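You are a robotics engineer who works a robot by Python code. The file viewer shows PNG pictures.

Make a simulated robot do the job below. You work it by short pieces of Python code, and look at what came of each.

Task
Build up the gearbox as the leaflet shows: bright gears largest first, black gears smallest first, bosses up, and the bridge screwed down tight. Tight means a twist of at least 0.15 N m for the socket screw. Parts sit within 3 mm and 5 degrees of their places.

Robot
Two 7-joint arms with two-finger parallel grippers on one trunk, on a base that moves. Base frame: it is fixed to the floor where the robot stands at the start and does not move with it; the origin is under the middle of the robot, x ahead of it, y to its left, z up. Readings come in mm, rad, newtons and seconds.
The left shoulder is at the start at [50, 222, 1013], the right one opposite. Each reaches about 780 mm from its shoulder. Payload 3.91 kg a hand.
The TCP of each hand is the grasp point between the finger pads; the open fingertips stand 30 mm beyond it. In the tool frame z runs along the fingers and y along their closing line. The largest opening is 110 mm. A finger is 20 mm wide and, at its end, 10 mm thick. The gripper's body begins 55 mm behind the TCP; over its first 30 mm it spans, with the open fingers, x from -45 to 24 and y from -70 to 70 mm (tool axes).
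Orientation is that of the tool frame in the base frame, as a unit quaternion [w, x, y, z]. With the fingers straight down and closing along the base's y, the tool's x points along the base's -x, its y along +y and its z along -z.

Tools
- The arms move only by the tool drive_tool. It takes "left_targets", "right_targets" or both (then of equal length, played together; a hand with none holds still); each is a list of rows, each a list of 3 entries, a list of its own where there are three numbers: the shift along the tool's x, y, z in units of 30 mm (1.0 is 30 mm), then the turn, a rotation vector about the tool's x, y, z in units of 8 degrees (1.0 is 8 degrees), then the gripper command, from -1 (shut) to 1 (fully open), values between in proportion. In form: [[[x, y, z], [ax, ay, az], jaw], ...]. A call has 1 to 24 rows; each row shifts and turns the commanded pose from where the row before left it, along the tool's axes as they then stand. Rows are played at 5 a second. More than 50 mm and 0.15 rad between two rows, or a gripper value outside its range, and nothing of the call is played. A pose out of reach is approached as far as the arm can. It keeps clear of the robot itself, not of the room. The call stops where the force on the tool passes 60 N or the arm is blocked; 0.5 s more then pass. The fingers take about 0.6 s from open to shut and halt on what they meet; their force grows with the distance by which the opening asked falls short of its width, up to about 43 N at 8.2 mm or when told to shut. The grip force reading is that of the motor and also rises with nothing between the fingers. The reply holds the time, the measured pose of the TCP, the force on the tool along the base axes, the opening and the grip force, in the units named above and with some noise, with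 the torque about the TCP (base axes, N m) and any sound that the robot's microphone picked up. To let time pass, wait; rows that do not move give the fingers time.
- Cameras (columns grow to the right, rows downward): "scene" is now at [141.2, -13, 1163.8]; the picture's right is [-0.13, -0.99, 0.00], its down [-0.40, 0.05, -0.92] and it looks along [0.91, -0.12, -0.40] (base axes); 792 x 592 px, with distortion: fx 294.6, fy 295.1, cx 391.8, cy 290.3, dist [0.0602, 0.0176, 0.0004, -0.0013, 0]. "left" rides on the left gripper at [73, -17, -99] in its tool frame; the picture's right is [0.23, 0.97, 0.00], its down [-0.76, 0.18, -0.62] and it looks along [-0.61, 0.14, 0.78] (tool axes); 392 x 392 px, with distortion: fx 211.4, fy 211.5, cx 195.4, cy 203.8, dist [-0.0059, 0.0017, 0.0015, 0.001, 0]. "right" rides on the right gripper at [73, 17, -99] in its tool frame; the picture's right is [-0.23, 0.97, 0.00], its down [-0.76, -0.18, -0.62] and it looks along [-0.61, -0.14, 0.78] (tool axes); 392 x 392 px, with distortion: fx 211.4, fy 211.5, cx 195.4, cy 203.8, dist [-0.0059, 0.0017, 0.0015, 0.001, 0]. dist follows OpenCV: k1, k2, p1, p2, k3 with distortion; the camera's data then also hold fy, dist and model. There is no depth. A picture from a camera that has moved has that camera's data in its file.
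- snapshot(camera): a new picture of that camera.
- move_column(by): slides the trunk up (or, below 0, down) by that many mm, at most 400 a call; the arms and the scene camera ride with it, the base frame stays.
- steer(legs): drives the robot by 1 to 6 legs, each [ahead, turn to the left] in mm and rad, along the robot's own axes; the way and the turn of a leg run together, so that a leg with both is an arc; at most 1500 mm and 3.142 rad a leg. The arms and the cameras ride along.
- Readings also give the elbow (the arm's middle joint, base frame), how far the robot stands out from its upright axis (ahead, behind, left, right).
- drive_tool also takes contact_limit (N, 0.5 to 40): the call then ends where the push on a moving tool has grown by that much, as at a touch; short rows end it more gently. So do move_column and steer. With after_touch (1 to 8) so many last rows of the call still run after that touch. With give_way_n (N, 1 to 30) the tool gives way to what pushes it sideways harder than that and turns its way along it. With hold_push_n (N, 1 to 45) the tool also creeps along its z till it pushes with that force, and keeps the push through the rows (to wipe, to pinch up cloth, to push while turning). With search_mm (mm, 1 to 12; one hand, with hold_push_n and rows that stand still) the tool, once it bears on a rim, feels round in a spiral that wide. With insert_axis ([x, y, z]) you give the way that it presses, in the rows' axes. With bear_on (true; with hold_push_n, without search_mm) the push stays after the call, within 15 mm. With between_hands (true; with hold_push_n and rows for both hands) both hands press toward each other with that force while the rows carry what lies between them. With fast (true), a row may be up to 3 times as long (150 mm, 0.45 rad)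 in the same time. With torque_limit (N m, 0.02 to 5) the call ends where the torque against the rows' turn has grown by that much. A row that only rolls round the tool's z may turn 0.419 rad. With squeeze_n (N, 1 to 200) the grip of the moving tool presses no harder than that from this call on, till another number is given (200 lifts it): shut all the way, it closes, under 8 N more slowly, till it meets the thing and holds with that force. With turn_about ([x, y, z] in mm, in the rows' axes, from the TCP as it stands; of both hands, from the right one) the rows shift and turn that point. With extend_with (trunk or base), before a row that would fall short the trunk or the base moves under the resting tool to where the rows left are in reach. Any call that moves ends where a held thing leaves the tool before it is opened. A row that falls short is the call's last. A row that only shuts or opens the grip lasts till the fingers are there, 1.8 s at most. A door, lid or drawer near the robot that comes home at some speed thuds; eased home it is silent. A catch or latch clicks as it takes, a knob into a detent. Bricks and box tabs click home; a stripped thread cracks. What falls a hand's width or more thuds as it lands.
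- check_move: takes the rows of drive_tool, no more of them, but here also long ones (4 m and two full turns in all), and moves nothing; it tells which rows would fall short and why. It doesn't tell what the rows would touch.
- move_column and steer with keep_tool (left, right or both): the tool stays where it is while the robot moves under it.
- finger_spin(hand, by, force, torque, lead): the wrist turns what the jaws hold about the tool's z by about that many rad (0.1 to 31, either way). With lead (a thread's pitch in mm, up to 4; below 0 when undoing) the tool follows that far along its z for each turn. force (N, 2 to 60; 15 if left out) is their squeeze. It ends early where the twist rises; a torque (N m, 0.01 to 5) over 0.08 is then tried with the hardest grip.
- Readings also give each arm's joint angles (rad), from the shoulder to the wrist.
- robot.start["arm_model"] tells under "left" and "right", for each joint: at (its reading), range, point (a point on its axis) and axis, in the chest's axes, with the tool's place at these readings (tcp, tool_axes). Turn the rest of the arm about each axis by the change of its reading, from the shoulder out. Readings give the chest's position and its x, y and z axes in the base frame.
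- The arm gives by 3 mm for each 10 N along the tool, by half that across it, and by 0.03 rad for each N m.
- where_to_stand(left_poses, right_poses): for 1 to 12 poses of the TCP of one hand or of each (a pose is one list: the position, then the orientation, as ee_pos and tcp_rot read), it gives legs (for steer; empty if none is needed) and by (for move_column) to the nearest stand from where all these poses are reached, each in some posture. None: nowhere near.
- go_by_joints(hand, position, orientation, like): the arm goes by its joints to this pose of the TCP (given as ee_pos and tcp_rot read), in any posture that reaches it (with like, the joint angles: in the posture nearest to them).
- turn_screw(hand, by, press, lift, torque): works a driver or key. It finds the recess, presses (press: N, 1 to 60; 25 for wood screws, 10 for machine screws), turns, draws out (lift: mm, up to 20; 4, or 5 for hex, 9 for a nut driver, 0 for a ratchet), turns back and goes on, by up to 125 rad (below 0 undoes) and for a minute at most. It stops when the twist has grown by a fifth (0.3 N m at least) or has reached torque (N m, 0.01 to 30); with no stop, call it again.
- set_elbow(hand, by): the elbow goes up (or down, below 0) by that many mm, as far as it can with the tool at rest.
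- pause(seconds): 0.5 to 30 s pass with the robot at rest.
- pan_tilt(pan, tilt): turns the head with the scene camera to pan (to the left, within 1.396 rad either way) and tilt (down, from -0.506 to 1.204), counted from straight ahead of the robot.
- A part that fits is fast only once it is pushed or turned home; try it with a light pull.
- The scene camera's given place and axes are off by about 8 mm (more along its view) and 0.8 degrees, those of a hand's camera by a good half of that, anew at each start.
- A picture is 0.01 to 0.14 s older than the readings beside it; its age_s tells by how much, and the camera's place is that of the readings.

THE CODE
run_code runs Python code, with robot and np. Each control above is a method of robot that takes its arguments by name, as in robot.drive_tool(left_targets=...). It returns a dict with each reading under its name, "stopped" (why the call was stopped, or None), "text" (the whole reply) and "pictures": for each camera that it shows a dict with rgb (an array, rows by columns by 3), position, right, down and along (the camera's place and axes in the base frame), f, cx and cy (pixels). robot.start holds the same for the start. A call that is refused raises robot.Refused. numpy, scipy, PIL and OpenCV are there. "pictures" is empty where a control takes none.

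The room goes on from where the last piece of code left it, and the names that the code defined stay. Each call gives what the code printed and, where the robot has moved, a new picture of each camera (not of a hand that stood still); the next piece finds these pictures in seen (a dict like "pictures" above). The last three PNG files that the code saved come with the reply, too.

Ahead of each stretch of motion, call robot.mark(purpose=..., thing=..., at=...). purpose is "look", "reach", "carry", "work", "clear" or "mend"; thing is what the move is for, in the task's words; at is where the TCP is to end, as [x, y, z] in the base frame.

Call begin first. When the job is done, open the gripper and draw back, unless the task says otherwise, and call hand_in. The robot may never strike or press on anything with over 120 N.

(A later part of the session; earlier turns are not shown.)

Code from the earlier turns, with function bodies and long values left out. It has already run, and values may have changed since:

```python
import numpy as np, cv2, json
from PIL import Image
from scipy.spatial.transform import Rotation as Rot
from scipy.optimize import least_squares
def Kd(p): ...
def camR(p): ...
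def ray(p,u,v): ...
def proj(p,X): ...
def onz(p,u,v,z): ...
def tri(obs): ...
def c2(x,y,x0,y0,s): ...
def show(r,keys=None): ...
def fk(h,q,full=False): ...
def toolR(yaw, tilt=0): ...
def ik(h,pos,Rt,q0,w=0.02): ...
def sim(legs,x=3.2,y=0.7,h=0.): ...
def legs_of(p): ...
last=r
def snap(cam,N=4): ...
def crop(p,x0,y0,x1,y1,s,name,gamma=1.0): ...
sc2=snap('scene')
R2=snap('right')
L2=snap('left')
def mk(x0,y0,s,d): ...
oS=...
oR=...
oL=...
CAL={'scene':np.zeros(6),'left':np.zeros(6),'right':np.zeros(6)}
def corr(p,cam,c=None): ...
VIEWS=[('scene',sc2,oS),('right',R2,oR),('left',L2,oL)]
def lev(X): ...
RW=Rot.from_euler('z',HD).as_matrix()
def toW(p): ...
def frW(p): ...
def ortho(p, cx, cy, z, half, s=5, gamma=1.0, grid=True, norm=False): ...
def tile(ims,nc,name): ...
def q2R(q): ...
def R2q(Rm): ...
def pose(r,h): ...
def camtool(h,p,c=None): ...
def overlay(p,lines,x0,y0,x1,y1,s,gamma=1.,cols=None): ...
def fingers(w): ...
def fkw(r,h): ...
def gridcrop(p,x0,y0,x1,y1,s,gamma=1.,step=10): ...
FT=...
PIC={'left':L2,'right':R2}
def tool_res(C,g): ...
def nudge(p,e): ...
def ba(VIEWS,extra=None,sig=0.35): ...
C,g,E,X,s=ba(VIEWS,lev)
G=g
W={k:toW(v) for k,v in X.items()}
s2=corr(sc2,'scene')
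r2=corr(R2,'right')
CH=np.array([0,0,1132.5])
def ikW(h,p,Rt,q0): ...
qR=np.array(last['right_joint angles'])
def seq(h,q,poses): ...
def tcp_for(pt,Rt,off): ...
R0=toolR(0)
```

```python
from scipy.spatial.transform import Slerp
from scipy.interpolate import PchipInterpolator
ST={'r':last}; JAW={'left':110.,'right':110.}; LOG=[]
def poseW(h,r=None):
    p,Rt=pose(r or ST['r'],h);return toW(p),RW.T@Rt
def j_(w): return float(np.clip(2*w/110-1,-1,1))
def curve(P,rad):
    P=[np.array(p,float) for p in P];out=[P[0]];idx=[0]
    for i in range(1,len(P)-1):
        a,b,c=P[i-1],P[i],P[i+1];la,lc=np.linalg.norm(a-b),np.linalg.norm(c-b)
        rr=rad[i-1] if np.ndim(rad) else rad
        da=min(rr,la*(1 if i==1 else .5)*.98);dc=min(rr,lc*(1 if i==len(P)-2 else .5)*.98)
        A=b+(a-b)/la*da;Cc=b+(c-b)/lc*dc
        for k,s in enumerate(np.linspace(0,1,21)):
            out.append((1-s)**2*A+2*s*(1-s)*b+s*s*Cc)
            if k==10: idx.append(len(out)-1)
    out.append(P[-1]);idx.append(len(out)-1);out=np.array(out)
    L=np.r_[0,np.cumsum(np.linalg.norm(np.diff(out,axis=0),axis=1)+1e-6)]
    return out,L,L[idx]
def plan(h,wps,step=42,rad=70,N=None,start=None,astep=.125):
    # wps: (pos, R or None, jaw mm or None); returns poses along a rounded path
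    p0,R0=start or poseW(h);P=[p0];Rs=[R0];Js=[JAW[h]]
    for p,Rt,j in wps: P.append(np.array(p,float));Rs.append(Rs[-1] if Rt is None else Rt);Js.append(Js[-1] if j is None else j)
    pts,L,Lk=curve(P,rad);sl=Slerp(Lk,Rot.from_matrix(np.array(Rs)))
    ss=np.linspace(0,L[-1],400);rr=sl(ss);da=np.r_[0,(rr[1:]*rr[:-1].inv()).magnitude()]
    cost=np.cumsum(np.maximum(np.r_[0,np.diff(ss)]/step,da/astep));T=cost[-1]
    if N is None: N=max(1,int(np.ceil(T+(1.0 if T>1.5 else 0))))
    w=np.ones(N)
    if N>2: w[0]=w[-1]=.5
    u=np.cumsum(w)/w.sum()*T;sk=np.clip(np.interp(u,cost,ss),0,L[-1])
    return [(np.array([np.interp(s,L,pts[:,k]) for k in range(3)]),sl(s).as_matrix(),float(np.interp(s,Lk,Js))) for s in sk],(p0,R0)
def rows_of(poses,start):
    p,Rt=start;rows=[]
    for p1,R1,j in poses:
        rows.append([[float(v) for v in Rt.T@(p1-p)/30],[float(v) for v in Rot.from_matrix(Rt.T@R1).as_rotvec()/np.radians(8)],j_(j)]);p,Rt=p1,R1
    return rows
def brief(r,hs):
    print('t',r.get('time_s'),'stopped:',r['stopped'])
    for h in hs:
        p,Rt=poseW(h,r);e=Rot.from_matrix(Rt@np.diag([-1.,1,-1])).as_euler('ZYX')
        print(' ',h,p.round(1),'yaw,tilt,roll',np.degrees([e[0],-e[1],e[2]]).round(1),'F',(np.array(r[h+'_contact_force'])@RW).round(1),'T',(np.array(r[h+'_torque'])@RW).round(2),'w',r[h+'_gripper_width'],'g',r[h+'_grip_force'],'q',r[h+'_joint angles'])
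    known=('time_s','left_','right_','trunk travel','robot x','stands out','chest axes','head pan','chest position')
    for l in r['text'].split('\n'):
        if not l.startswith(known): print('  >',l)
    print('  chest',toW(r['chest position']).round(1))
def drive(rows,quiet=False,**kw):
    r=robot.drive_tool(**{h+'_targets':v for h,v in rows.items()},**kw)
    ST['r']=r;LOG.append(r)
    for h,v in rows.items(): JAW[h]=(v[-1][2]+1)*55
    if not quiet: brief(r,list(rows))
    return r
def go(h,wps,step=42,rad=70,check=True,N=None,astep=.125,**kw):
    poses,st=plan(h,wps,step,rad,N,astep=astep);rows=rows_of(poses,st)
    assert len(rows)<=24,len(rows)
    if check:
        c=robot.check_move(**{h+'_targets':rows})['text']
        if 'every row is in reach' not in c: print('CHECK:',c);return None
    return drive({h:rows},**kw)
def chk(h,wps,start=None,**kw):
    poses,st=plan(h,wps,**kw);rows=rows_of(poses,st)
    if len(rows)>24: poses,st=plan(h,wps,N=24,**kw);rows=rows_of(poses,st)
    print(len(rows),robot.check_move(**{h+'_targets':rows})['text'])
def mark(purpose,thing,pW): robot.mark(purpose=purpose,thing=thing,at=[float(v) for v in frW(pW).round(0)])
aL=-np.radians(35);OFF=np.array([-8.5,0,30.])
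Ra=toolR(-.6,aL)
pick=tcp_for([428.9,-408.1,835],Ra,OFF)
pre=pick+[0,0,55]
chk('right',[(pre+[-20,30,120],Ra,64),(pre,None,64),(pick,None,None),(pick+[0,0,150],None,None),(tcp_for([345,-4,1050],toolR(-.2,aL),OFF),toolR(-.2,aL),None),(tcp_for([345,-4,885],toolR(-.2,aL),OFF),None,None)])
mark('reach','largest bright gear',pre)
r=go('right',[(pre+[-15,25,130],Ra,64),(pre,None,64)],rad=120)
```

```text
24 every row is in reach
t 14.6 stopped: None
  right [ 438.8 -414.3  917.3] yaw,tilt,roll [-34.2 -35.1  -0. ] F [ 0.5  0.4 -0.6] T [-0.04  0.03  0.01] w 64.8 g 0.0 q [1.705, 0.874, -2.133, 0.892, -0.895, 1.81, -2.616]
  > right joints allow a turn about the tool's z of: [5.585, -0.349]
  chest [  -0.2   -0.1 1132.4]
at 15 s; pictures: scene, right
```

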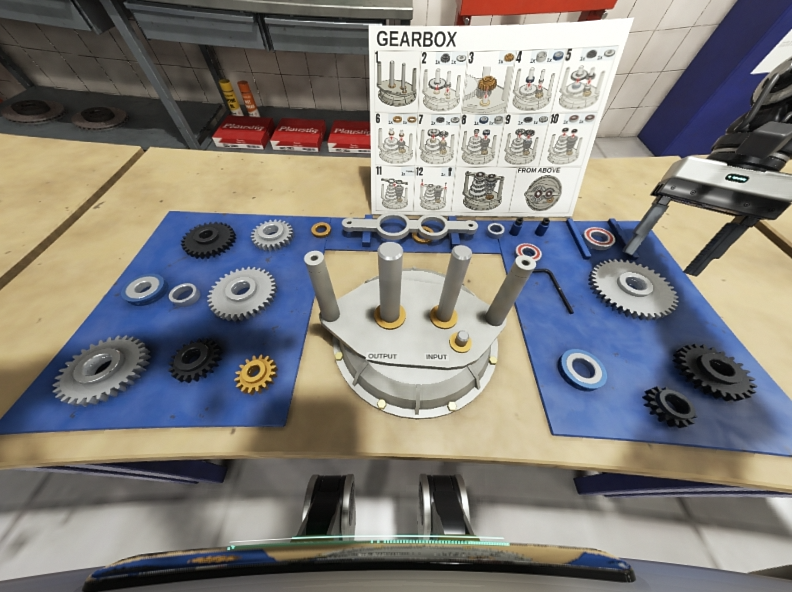

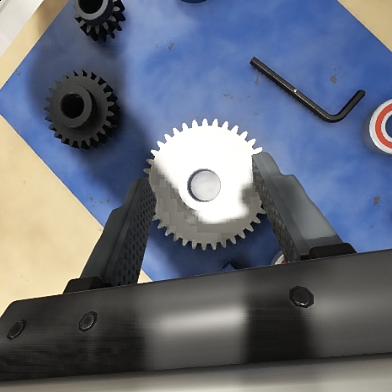

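```python
print(pre)
sc3=snap('scene');R3=snap('right');ST3=ST['r']
def toolpts(h,Ls,r=None):
    p,Rt=pose(r or ST['r'],h);return [np.array(l,float)@Rt.T+p for l in Ls]
w=ST['r']['right_gripper_width']
box=[[[24,-70,-55],[24,70,-55],[-45,70,-55],[-45,-70,-55],[24,-70,-55]],[[24,-70,-85],[24,70,-85]],[[73,17,-99],[24,17,-99]],[[0,0,0],[0,0,-190]]]
Image.fromarray(overlay(corr(sc3,'scene'),toolpts('right',fingers(w)+box),580,50,792,330,5,.7)).save('a.png')
Image.fromarray(overlay(camtool('right',R3),fingers(w),0,0,392,300,4,1.)).save('b.png')
```

```text
[ 437.3551513  -413.88448022  919.44996104]
at 15 s; pictures: a.png, b.png
```

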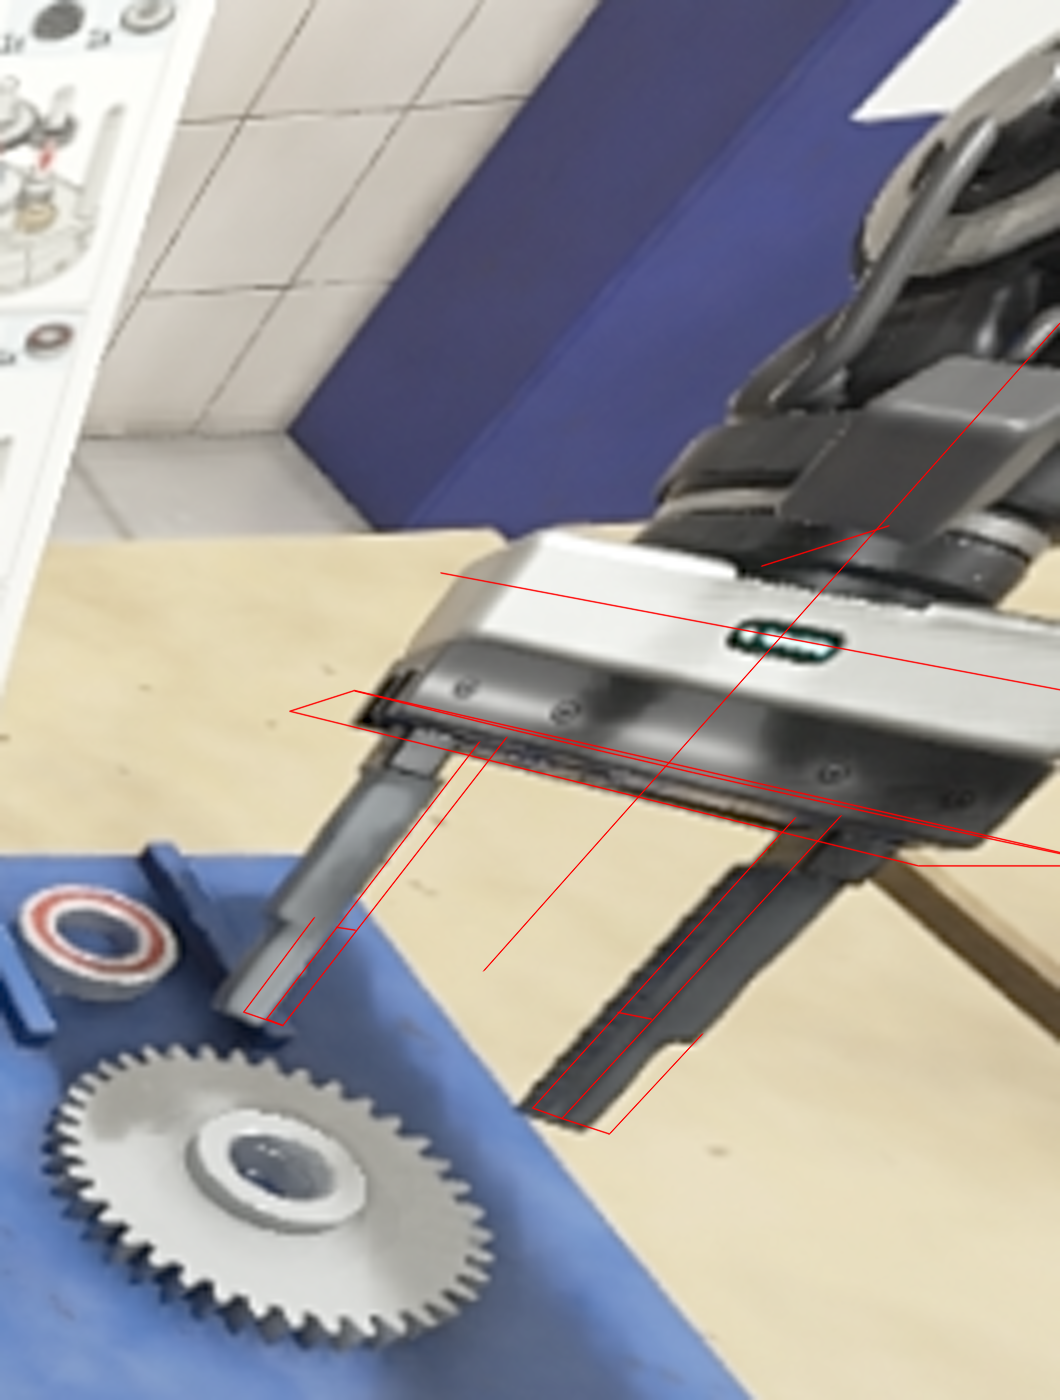

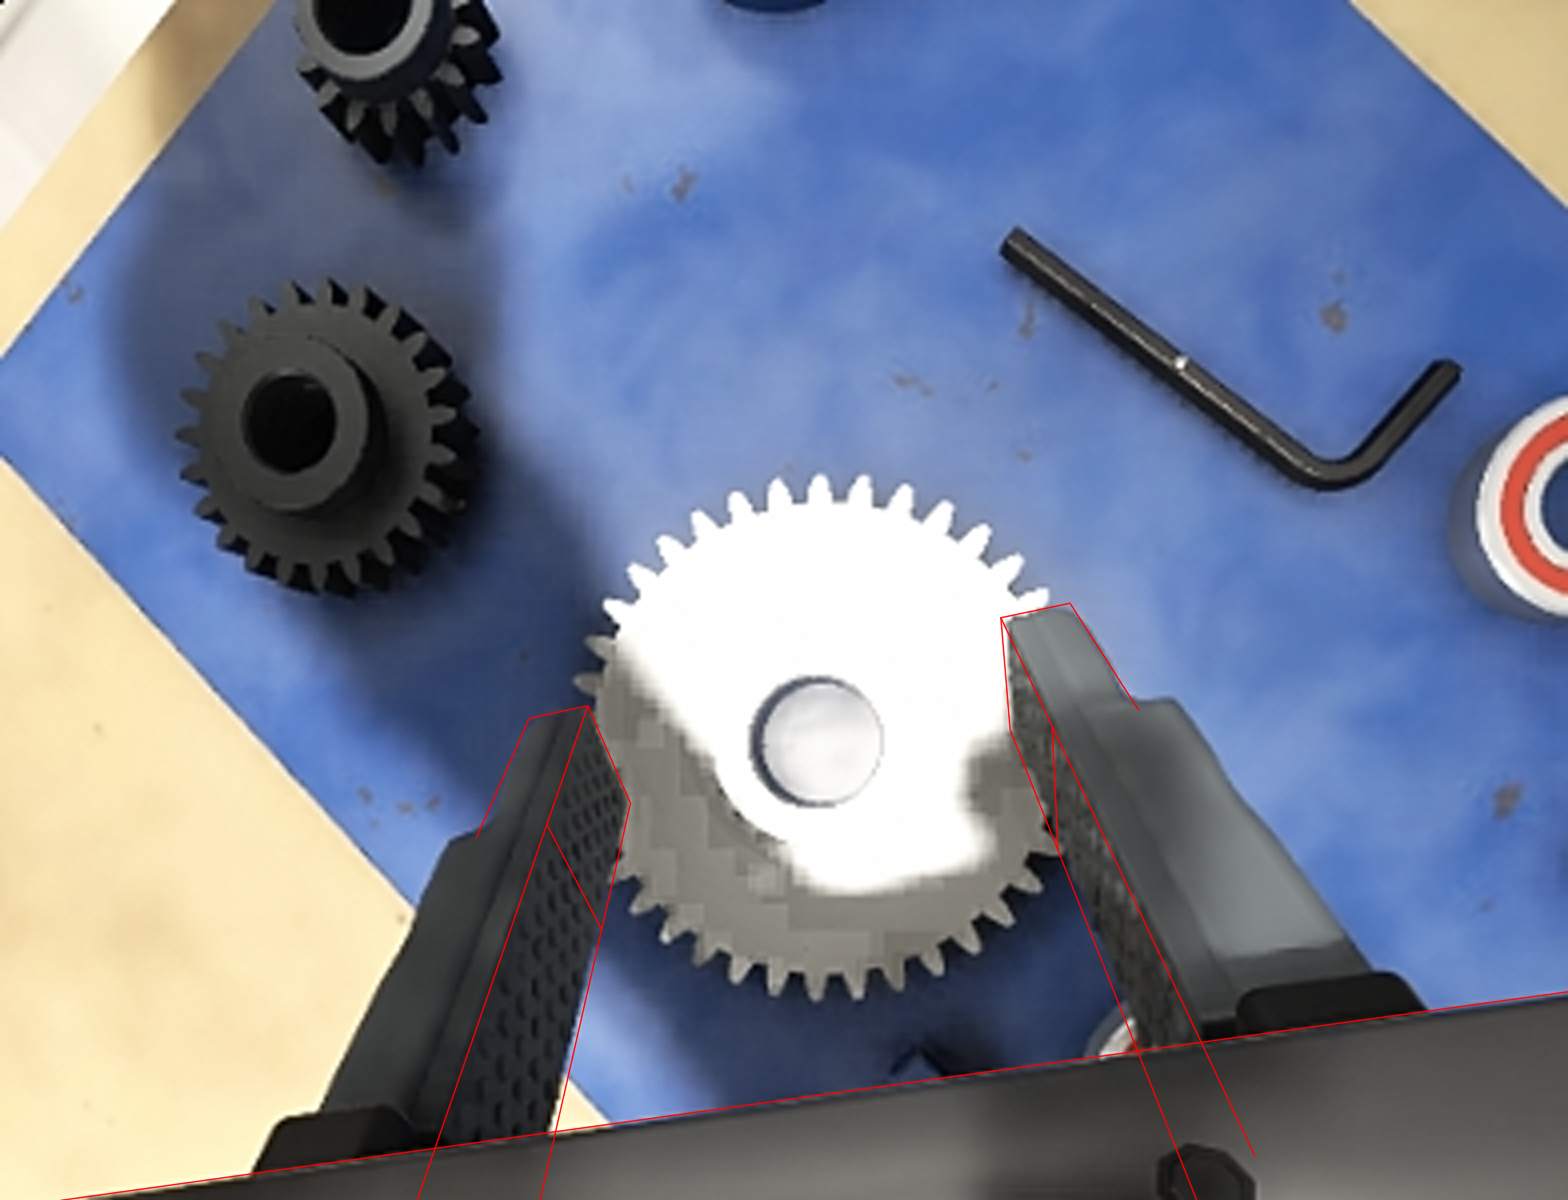

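```python
oS.update(mk(470,200,4.6,dict(sp1=(673,711),sp2=(307,383),sp3=(352,193))))
oR3=mk(0,0,4,dict(blk3=(291,421),bri1=(816,741),sp1=(683,185),sp2=(1335,317),sp3=(1507,798)))
VIEWS=[('scene',sc2,oS),('right',R2,oR),('left',L2,oL),('right',R3,oR3)]
# tool marks in the scene picture: (view index of that hand's picture, hand, list of (tool point, px))
TM=[(3,'right',[([22.9,y,-63],c2(a,b,580,50,5)) for y,(a,b) in zip((45.9,25.2,-25.2,-45.9),((465,688),(566,712),(832,773),(957,800)))]+[([-9.4,-32.7,30],c2(521,1110,580,50,5))])]
def tool_from_cam(h,pc,c=None):
    # tool pose implied by a (corrected) hand camera pose
    pt=camtool(h,pc,c);Rt=camR(pc)@camR(pt).T;return np.array(pc['position'])-Rt@pt['position'],Rt
def ba(VIEWS,extra=None,sig=0.35):
    names=sorted({k for _,_,o in VIEWS for k in o if sum(k in v[2] for v in VIEWS)>1})
    X0=np.array([tri([(corr(p,c),*o[k]) for c,p,o in VIEWS if k in o])[0] for k in names])
    cams=['scene','left','right'];pri={'scene':[5,5,8,.009,.009,.009],'left':[3,3,5,.006,.006,.006],'right':[3,3,6,.006,.006,.006]}
    nv=len(VIEWS)
    def un(x): return {c:x[6*i:6*i+6] for i,c in enumerate(cams)},x[18:25],x[25:25+6*nv].reshape(nv,6),dict(zip(names,x[25+6*nv:].reshape(-1,3)))
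    def f(x):
        C,g,E,X=un(x);res=[];PV=[]
        for (c,p,o),e in zip(VIEWS,E):
            ks=[k for k in o if k in X];pv=nudge(corr(p,c,C[c]),e);PV.append(pv)
            res.append(((proj(pv,[X[k] for k in ks])-np.array([o[k] for k in ks]))/sig).ravel())
            res.append(e/([1.,1.,1.,.002,.002,.002] if c!='scene' else [.01,.01,.01,1e-5,1e-5,1e-5]))
        for vi,h,lst in TM:
            p,Rt=tool_from_cam(h,PV[vi],C[h])
            res.append(((proj(PV[0],[Rt@np.array(a)+p for a,b in lst])-np.array([b for a,b in lst]))/.5).ravel())
        for c in cams: res.append(C[c]/pri[c])
        res.append(tool_res(C,g))
        if extra: res.append(extra(X))
        return np.concatenate(res)
    s=least_squares(f,np.r_[np.concatenate([CAL[c] for c in cams]),G,np.zeros(6*nv),X0.ravel()],loss='soft_l1',f_scale=2,x_scale='jac',max_nfev=30)
    return (*un(s.x),s)
def lev(X):
    g=[['bri1','bri2','bri3','bri4','blk1','blk2','blk3','blk4'],['postL','postR'],['out','inp'],['mL','mR','mLfr','mRfl'],['b1','b2','b3','b4','b5','b6'],['collarL','collarR','spacerL','spacerB'],['sp1','sp2','sp3']]
    return np.concatenate([(lambda z:(z-z.mean())/0.5)(np.array([X[k][2] for k in a])) for a in g])
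C,g,E,X,s=ba(VIEWS,lev)
print({k:v.round(4) for k,v in C.items()},g.round(2),E.round(3),np.sqrt(np.mean(s.fun**2)))
CAL.update(C);G=g
W={k:toW(v) for k,v in X.items()}
for k,v in W.items(): print(k,v.round(1))
pv=nudge(corr(R3,'right'),E[3]);p,Rt=tool_from_cam('right',pv);print('tcp by vision',toW(p).round(1),'read',poseW('right')[0].round(1),Rot.from_matrix(Rt@pose(ST['r'],'right')[1].T).as_rotvec().round(4))
Image.fromarray(ortho(pv,*W['bri1'][:2],W['bri1'][2]-8,70,8)).save('a.png')
```

```text
{'scene': array([ 4.5298, -2.5183, -3.4542,  0.0148,  0.0046, -0.0047]), 'left': array([-0.1054,  0.9235,  0.849 , -0.0075, -0.0003,  0.0015]), 'right': array([-2.9539, -4.9405, 10.8973,  0.0038,  0.0003,  0.0043])} [  9.48  29.76   0.91  46.33  25.49  23.12 -64.07] [[-0.    -0.     0.    -0.    -0.     0.   ]
 [-0.076 -0.021  0.38  -0.     0.001  0.001]
 [-0.101  0.069 -0.162  0.    -0.001 -0.001]
 [ 0.191  0.123 -0.316 -0.     0.002 -0.   ]] 0.5765616954921463
b1 [300.5  71.3 828.3]
b2 [233.4   6.5 828.1]
b3 [230.7 -87.1 828.2]
b4 [ 295.1 -156.1  828.4]
b5 [459.4 -92.4 828.2]
b6 [460.8   1.9 828.2]
bear1 [ 508.1 -263.   833.4]
bear2 [ 547.8 -406.1  831.7]
blk1 [ 237.8 -360.8  842.9]
blk2 [296.5 270.8 843. ]
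blk3 [ 286.5 -440.7  842.8]
blk4 [537.3 339.7 843.1]
brL [572.5  77.3 847.7]
brR [ 567.9 -161.6  845.7]
brass [274.6 182.5 839.9]
bri1 [ 427.4 -407.4  843. ]
bri2 [415.  241.9 843. ]
bri3 [286.8 380.5 842.9]
bri4 [553.6 226.3 843. ]
collarL [420.4 396.5 835.3]
collarR [ 282.9 -274.7  835.1]
inp [ 342.9  -82.1 1006.1]
mL [526.7 125.1 817.5]
mLfr [209.8 132.  817.6]
mR [ 519.  -218.1  817.8]
mRfl [ 201.6 -212.9  817.8]
out [ 344.6   -4.7 1006.2]
pin [ 302.7 -100.7  891.2]
postL [346.9  82.1 989.4]
postR [ 341.4 -155.7  989.2]
scr1 [ 570.5 -253.4  854.5]
scr2 [ 569.5 -304.6  854.2]
sp1 [ 309.8 -336.7  823.2]
sp2 [ 441.8 -262.6  823.3]
sp3 [ 543.7 -309.8  823.5]
spacerB [ 569.9 -215.1  835.3]
spacerL [409.5 332.9 835.1]
washer1 [572.8 135.3 830.8]
tcp by vision [ 441.  -413.5  916.8] read [ 438.8 -414.3  917.3] [ 0.0002 -0.0008 -0.0024]
at 15 s; pictures: a.png
```

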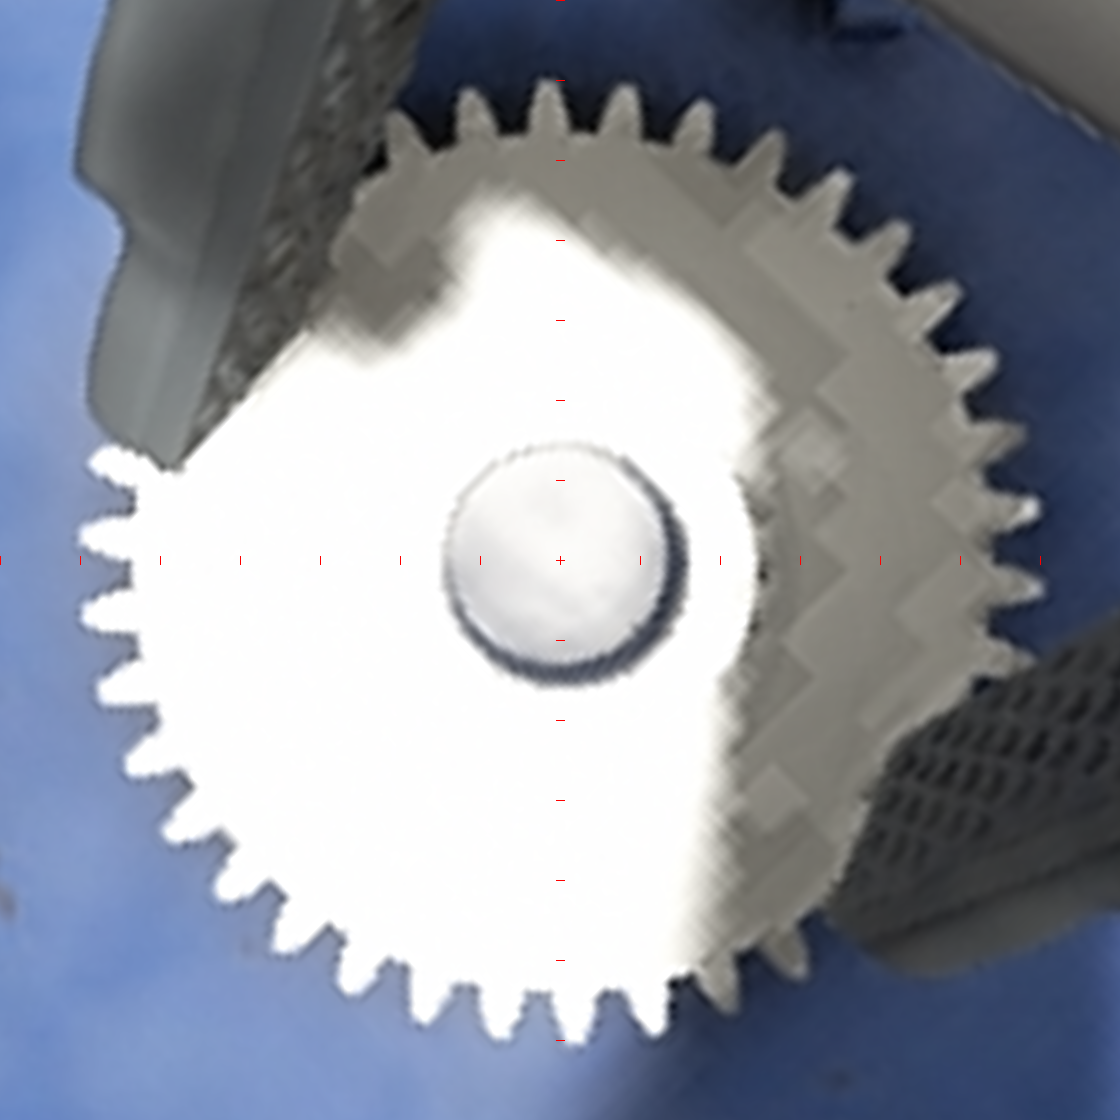

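```python
OFF=np.array([-7.5,0,30.])
def vis(h,pic,e=None):
    pv=corr(pic,h)
    if e is not None: pv=nudge(pv,e)
    p,Rt=tool_from_cam(h,pv);return pv,toW(p),RW.T@Rt
def rel(h,ds,jaws=None):
    # rows of straight world-frame steps
    Rt=poseW(h)[1];jaws=jaws or [JAW[h]]*len(ds)
    return [[[float(v) for v in Rt.T@np.array(d,float)/30],[0,0,0],j_(j)] for d,j in zip(ds,jaws)]
pv,pt,Rt=vis('right',R3,E[3])
tgt=tcp_for([427.2,-407.6,837.2],Rt,OFF);d=tgt-pt;print(d)
mark('reach','largest bright gear',tgt)
d1=d+[0,0,7]
r=drive({'right':rel('right',[d1*.3+[.3*d[0],.3*d[1],0],d1*.45-[.05*d[0],.05*d[1],0],d1*.25-[.25*d[0],.25*d[1],0]],[62,60,58])})
r=drive({'right':rel('right',[[0,0,-4]]*3+[[0,0,1.0]])},contact_limit=3,after_touch=1)
```

```text
[ -4.66112894  -0.31011811 -50.73004759]
t 15.9 stopped: None
  right [ 434.2 -413.2  874.9] yaw,tilt,roll [-34.2 -35.1  -0. ] F [ 0.3 -0.6 -0.4] T [-0.03 -0.01  0.  ] w 57.8 g 0.0 q [1.607, 0.866, -2.121, 0.876, -0.899, 1.731, -2.648]
  > right joints allow a turn about the tool's z of: [5.76, -0.349]
  chest [  -0.3   -0.  1132.6]
t 17.1 stopped: stopped in row 4 (right hand): the force on the tool changed by as much as was asked; the commanded pose now lies on the row's line, as far along as the tool got
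  right [ 434.7 -414.3  867.2] yaw,tilt,roll [-34.2 -35.    0.1] F [ 0.4 -0.1  1.1] T [0.05 0.03 0.03] w 57.8 g 0.3 q [1.583, 0.855, -2.114, 0.853, -0.899, 1.724, -2.66]
  > right joints allow a turn about the tool's z of: [5.76, -0.349]
  > stopped in row 4 (right hand): the force on the tool changed by as much as was asked; the commanded pose now lies on the row's line, as far along as the tool got
  chest [  -0.5    0.1 1132.6]
at 17 s; pictures: scene, right
```

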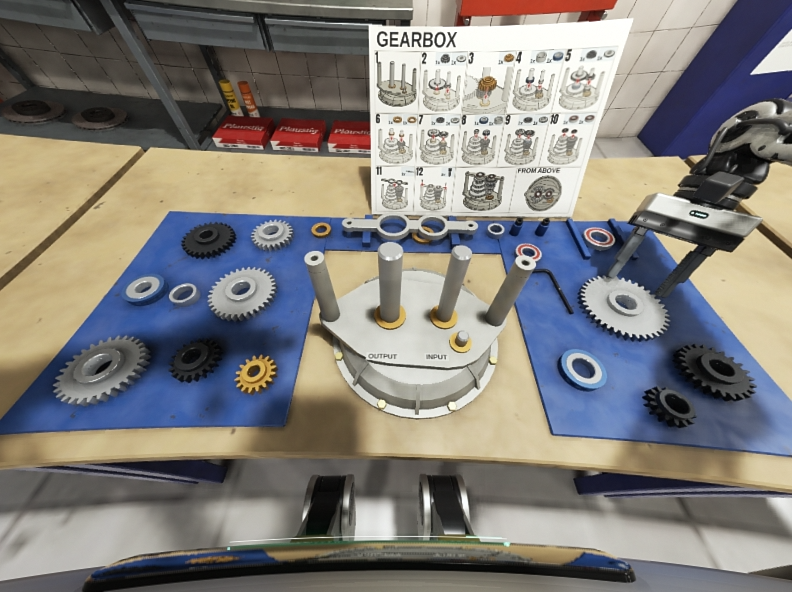

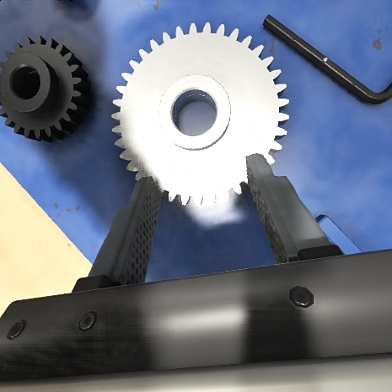

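```python
for rr in LOG[-2:]:
    print(rr['text']);print(rr['pictures'].keys())
ims=[]
for rr in LOG[-2:]:
    if 'scene' in rr['pictures']: ims.append(crop(rr['pictures']['scene'],560,190,740,370,4.2,None))
for rr in LOG[-2:]:
    if 'right' in rr['pictures']: ims.append(crop(rr['pictures']['right'],0,0,392,392,1.92,None))
sc4=snap('scene');R4=snap('right')
if ims: tile(ims,2,'a.png')
tile([crop(sc3,560,190,740,370,4.2,None),crop(sc4,560,190,740,370,4.2,None)],2,'b.png')
crop(R4,0,0,392,300,4,'c.png')
```

```text
time_s: 15.9
left_ee_pos: [736.0, 250.5, 1244.1]
left_tcp_rot: [0.0, 0.181, 0.983, 0.0]
left_contact_force: [-0.1, -0.2, -0.1]
left_torque: [-0.01, -0.02, -0.01]
left_gripper_width: 110.0
left_grip_force: 0.1
left_joint angles: [2.262, 0.599, -1.367, 1.716, 2.29, -2.011, 1.349]
left_elbow: [759.8, 505.7, 1298.3]
right_ee_pos: [653.0, -296.4, 874.9]
right_tcp_rot: [-0.267, 0.441, 0.845, 0.139]
right_contact_force: [0.1, -0.7, -0.4]
right_torque: [-0.03, 0.0, 0.0]
right_gripper_width: 57.8
right_grip_force: 0.0
right_joint angles: [1.607, 0.866, -2.121, 0.876, -0.899, 1.731, -2.648]
right_elbow: [476.3, -256.9, 1127.6]
right joints allow a turn about the tool's z of: [5.76, -0.349]
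trunk travel left (down, up): [-374.0, 108.0]
robot x, y, heading: [398.4, 240.7, -0.361]
stands out: [576.0, 293.0, 439.0, 519.0]
chest position: [394.7, 244.7, 1132.6]
chest axes: [[0.934, -0.3572, 0.0], [0.3572, 0.934, 0.0], [0.0, 0.0, 1.0]]
head pan, tilt: [-0.002, 0.949]
dict_keys([])
time_s: 17.1
left_ee_pos: [736.0, 250.7, 1244.1]
left_tcp_rot: [0.0, 0.181, 0.983, 0.0]
left_contact_force: [-0.6, -0.1, 0.6]
left_torque: [0.01, -0.04, -0.01]
left_gripper_width: 110.0
left_grip_force: 0.0
left_joint angles: [2.262, 0.599, -1.367, 1.716, 2.29, -2.011, 1.349]
left_elbow: [759.8, 505.7, 1298.3]
right_ee_pos: [653.1, -297.6, 867.2]
right_tcp_rot: [-0.266, 0.441, 0.845, 0.14]
right_contact_force: [0.3, -0.2, 1.1]
right_torque: [0.06, 0.01, 0.03]
right_gripper_width: 57.8
right_grip_force: 0.3
right_joint angles: [1.583, 0.855, -2.114, 0.853, -0.899, 1.724, -2.66]
right_elbow: [479.7, -255.7, 1123.5]
right joints allow a turn about the tool's z of: [5.76, -0.349]
trunk travel left (down, up): [-374.0, 108.0]
robot x, y, heading: [398.4, 240.8, -0.361]
stands out: [577.0, 293.0, 439.0, 519.0]
chest position: [394.6, 244.9, 1132.6]
chest axes: [[0.9341, -0.3571, 0.0001], [0.3571, 0.9341, -0.0001], [-0.0001, 0.0001, 1.0]]
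head pan, tilt: [-0.002, 0.949]
stopped in row 4 (right hand): the force on the tool changed by as much as was asked; the commanded pose now lies on the row's line, as far along as the tool got
dict_keys([])
at 17 s; pictures: b.png, c.png
```

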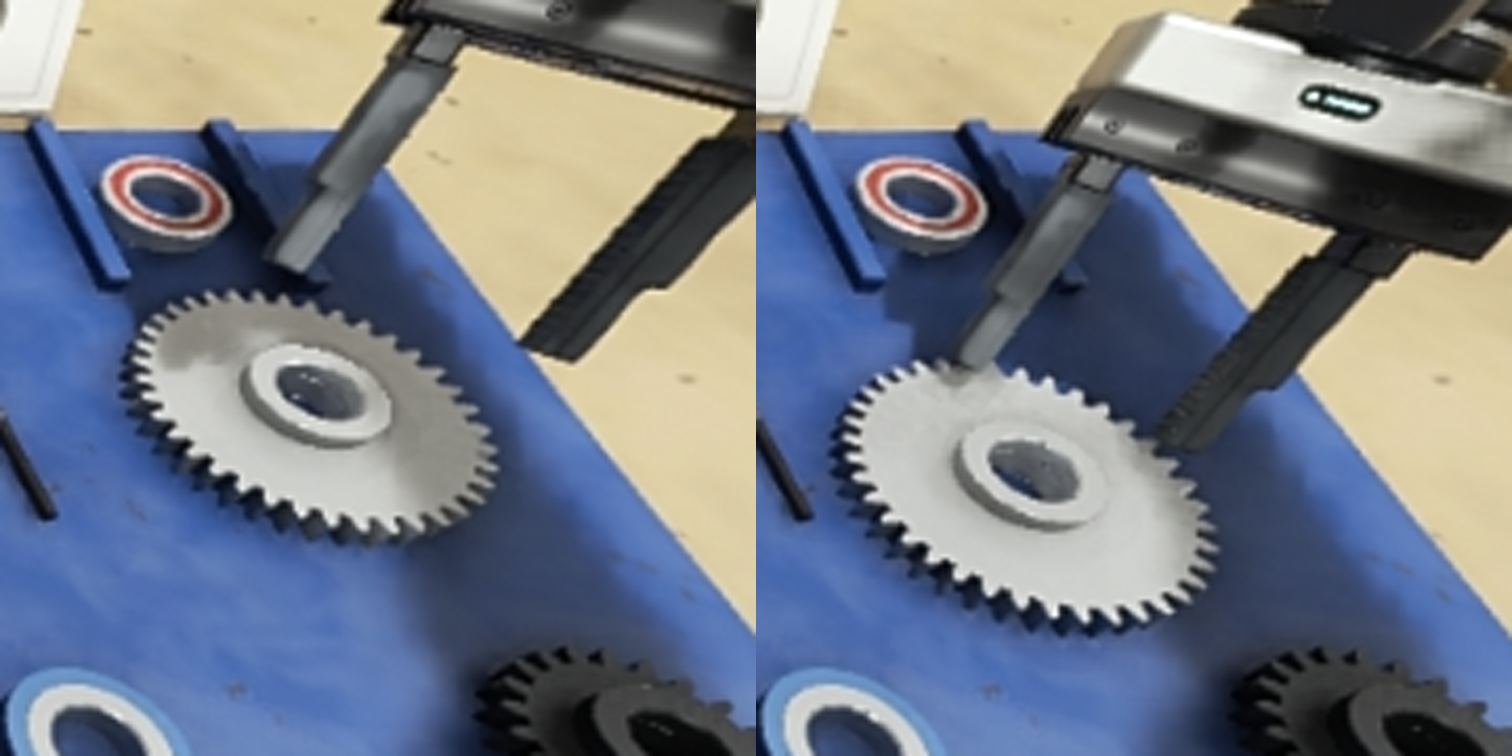

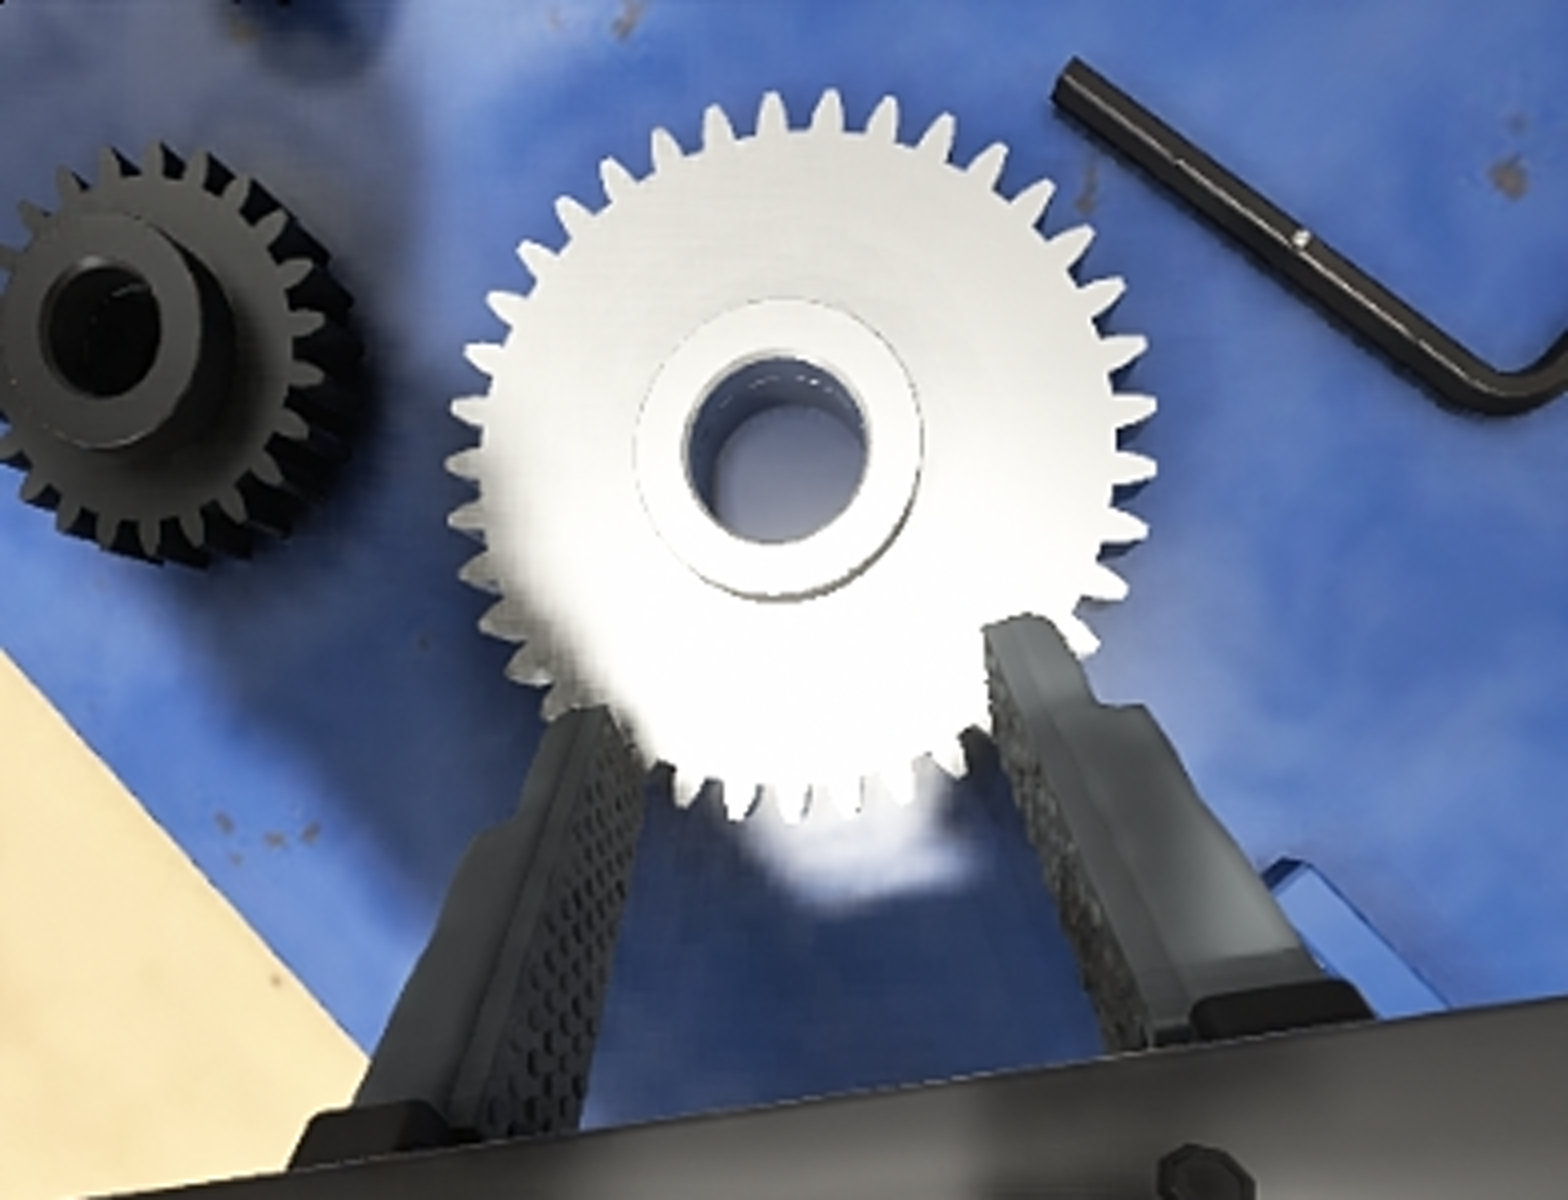

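```python
from scipy.ndimage import map_coordinates, gaussian_filter
def fitcirc(pv,c,r,pol=None,win=2.5,arc=(0,360),N=90,chan=None,free_r=True,it=3,mask=None,minc=0.25):
    # fit a level circle (work frame, fixed z) to edges; pol +1: brighter outside
    g=np.asarray(pv['rgb'],float);g=g.mean(2) if chan is None else g@np.array(chan,float)
    c=np.array(c,float);th=np.radians(np.concatenate([np.arange(a,b,360/N) for a,b in np.atleast_2d(arc)]));U=np.c_[np.cos(th),np.sin(th),0*th]
    for k in range(it):
        w=win if k==0 else min(win,1.5);o=np.arange(-w,w+.01,.1)
        P=c+U[:,None,:]*(r+o)[None,:,None];uv=proj(pv,frW(P.reshape(-1,3)))
        I=map_coordinates(g,[uv[:,1],uv[:,0]],order=3,mode='nearest').reshape(len(th),-1)
        D=np.gradient(gaussian_filter(I,(0,2),mode='nearest'),axis=1);D=np.abs(D) if pol is None else D*pol
        i=D.argmax(1);a=D.max(1);ok=(i>0)&(i<len(o)-1)&(a>minc*np.percentile(a,75))
        rr=r+o[i];Q=(c+U*rr[:,None])[ok,:2]
        s=least_squares(lambda x:np.linalg.norm(Q-x[:2],axis=1)-(x[2] if free_r else r),[c[0],c[1],r],loss='cauchy',f_scale=.25)
        c[:2]=s.x[:2];r=s.x[2] if free_r else r
    return c,r,float(np.median(np.abs(s.fun))),int(ok.sum())
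def circ(c,r,n=73): a=np.linspace(0,2*np.pi,n);return frW(np.array(c,float)+r*np.c_[np.cos(a),np.sin(a),0*a])
pv,pt,Rt=vis('right',R4);print('vision tcp',pt.round(1),poseW('right')[0].round(1))
g0=toW(onz(pv,*c2(776,451,0,0,4),843));print(g0)
fb=fitcirc(pv,g0,14.5,+1);print(fb);fo=fitcirc(pv,g0,23.3,None);print(fo)
s4=corr(sc4,'scene');print(fitcirc(s4,g0,14.5,+1))
cg=(fb[0]+fo[0])/2
tgt=tcp_for([cg[0],cg[1],0],Rt,OFF);d=tgt-pt;d[2]=0;print(d)
mark('mend','largest bright gear',pt+d)
r=drive({'right':rel('right',[d*.15+[0,0,4],d*.4+[0,0,1],d*.35+[0,0,-2],d*.1+[0,0,-3]])})
```

```text
vision tcp [ 435.8 -412.7  866.6] [ 434.7 -414.3  867.2]
[ 389.2915705 -375.9536669  843.       ]
(array([ 389.3607708 , -376.06938482,  843.        ]), np.float64(14.458916110758826), 0.1044046746206293, 90)
(array([ 389.71289024, -376.22392105,  843.        ]), np.float64(23.13058001791202), 0.30652113120942914, 62)
(array([ 389.70348284, -374.99505566,  843.        ]), np.float64(14.148370880902245), 0.33300079404176586, 90)
[-37.06654743  30.26710245   0.        ]
t 18.3 stopped: None
  right [ 396.5 -381.6  866.7] yaw,tilt,roll [-34.1 -34.9   0. ] F [ 0.4 -0.7  0. ] T [ 0.    0.   -0.02] w 57.8 g 0.1 q [1.662, 1.009, -2.119, 1.227, -0.948, 1.614, -2.468]
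  > right joints allow a turn about the tool's z of: [5.585, -0.524]
  chest [  -0.3   -0.  1132.6]
at 18 s; pictures: scene, right
```

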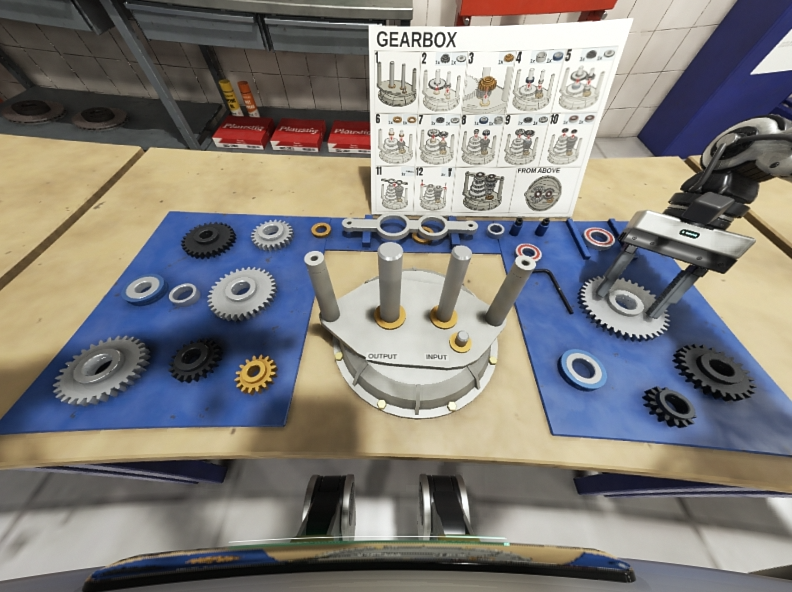

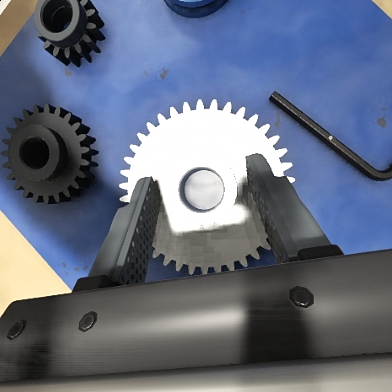

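```python
R5=snap('right');pv,pt,Rt=vis('right',R5)
fb=fitcirc(pv,cg,14.5,+1);print(fb,pt)
print('offset from aim (work frame)',(fb[0]-(pt+Rt@OFF)).round(2),'in tool',(Rt.T@(fb[0]-pt)).round(2))
e=fb[0]-(pt+Rt@OFF);e[2]=0
assert np.linalg.norm(e)<3
mark('reach','largest bright gear',pt)
r=drive({'right':rel('right',[e if np.linalg.norm(e)>.7 else [0,0,0],[0,0,0],[0,0,0]],[52,0,0])})
mark('carry','largest bright gear',pt+[0,0,30])
r=drive({'right':rel('right',[[0,0,8],[0,0,14],[0,0,8]])})
```

```text
(array([ 388.96631607, -375.3675763 ,  843.        ]), np.float64(14.82824954122493), 0.19377717508748926, 90) [ 397.64562374 -380.65388482  867.04005696]
offset from aim (work frame) [ 0.43 -0.91  4.85] in tool [-5.43 -0.51 25.52]
t 19.4 stopped: None
  right [ 397.2 -383.5  867.7] yaw,tilt,roll [-34.2 -35.   -0.1] F [0.9 0.5 0.4] T [ 0.01 -0.03 -0.01] w 44.6 g 43.0 q [1.658, 1.007, -2.117, 1.218, -0.948, 1.618, -2.473]
  > right joints allow a turn about the tool's z of: [5.585, -0.524]
  chest [  -0.4    0.1 1132.6]
t 20.4 stopped: None
  right [ 399.5 -384.5  896.7] yaw,tilt,roll [-34.3 -34.8  -0.1] F [  0.1  -0.5 -10.1] T [-0.03 -0.08 -0.02] w 44.6 g 42.6 q [1.721, 1.035, -2.096, 1.253, -0.96, 1.681, -2.435]
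  > right joints allow a turn about the tool's z of: [5.585, -0.524]
  chest [   0.1   -0.4 1132.6]
at 20 s; pictures: scene, right
```

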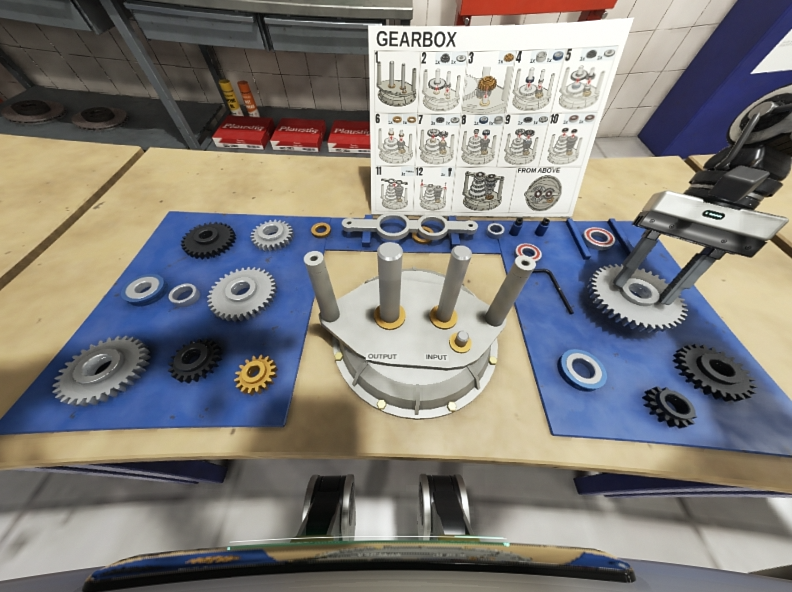

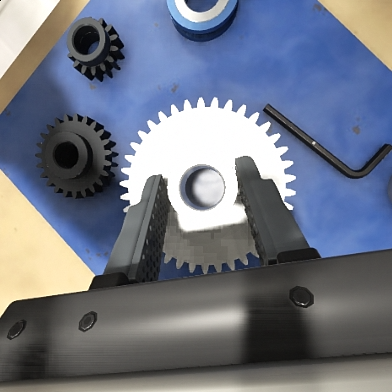

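```python
R6=snap('right');sc6=snap('scene');pv,pt,Rt=vis('right',R6);s6=corr(sc6,'scene')
bore_t=np.array([-5.43,0,25.52]);cb=pt+Rt@bore_t;print(pt,cb)
print('hand',fitcirc(pv,cb,14.6,+1));print('scene',fitcirc(s6,cb,14.3,+1))
Ls=[circ(cb,14.5),circ(cb,23.2),circ(cb-[0,0,7.5],60.2),circ(cb-[0,0,21],60.2)]
tile([overlay(s6,Ls,575,235,705,350,6),overlay(pv,Ls[:3],110,90,310,285,3.6)],2,'a.png')
```

```text
[ 398.29086505 -383.45270458  897.52469909] [ 389.93554451 -377.74189729  873.47619397]
hand (array([ 388.63462509, -376.88812115,  873.47619397]), np.float64(15.01438646960418), 0.18179558153095954, 90)
scene (array([ 389.17134407, -374.95863611,  873.47619397]), np.float64(14.020060366472963), 0.20125679508495686, 90)
at 20 s; pictures: a.png
```

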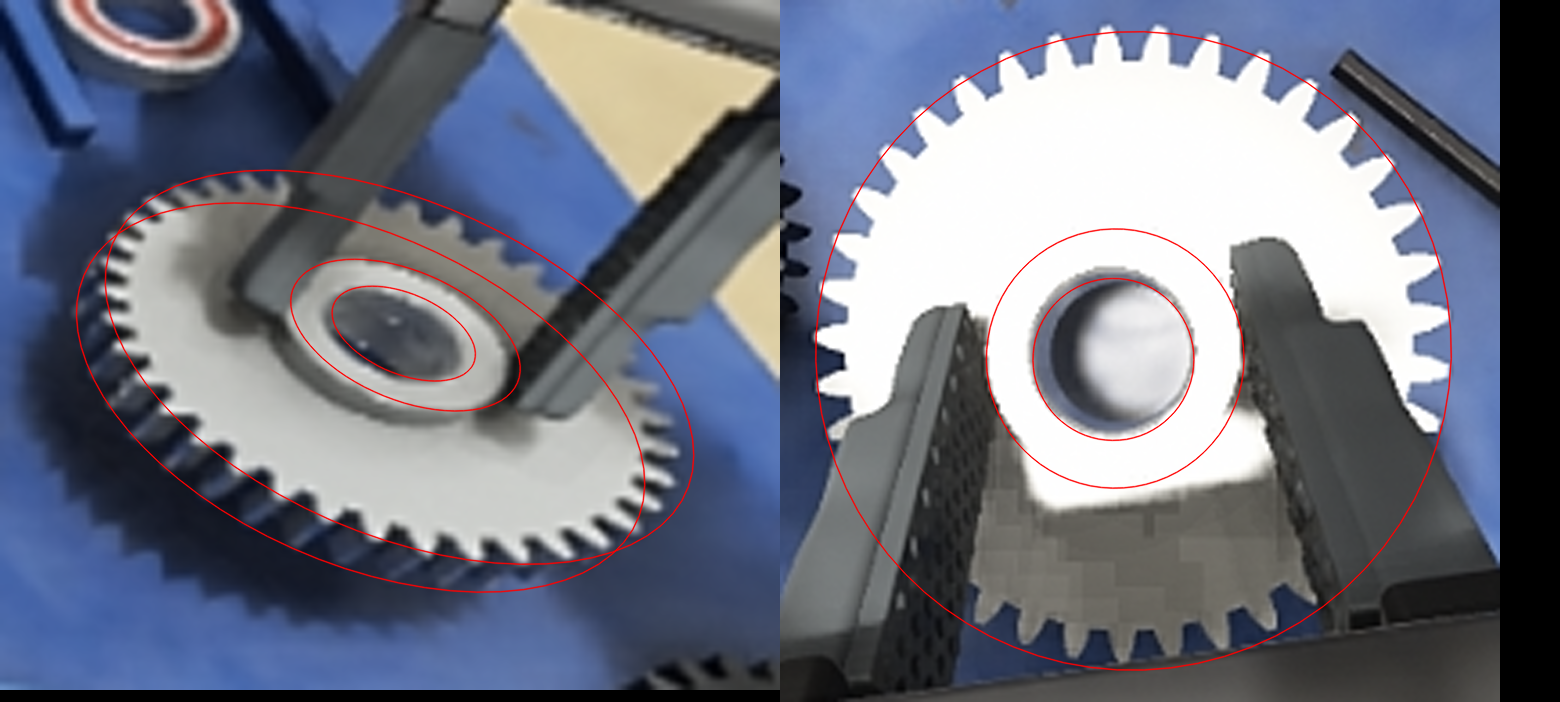

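```python
YG=-0.023
Rb=toolR(YG,aL);bore_t=Rt.T@(np.array([388.63,-376.89,873.48])-pt);print(bore_t)
OUT=np.array([344.6,-4.7,1006.2]);INP=np.array([342.9,-82.1,1006.1])
hov=tcp_for(OUT+[0,0,21.5+14],Rb,bore_t);print(hov)
p0,R0=poseW('right')
mark('carry','largest bright gear',hov)
r=go('right',[([385,-330,1085],toolR(-.45,aL),None),(hov+[0,-30,22],Rb,None),(hov,Rb,None)],step=36,rad=[110,30])
```

```text
[-4.14849227 -0.02958246 26.40715994]
[ 356.34585182   -4.94061195 1065.71095646]
t 23.9 stopped: None
  right [ 356.2   -5.8 1067.3] yaw,tilt,roll [ -1.1 -35.1   0.4] F [ 0.5 -0.  -8.7] T [-0.01 -0.1  -0.03] w 44.2 g 40.5 q [1.967, 0.194, -1.831, 1.395, -0.595, 1.723, -1.976]
  > right joints allow a turn about the tool's z of: [5.411, -1.222]
  chest [   0.2    0.3 1133.1]
at 24 s; pictures: scene, right
```

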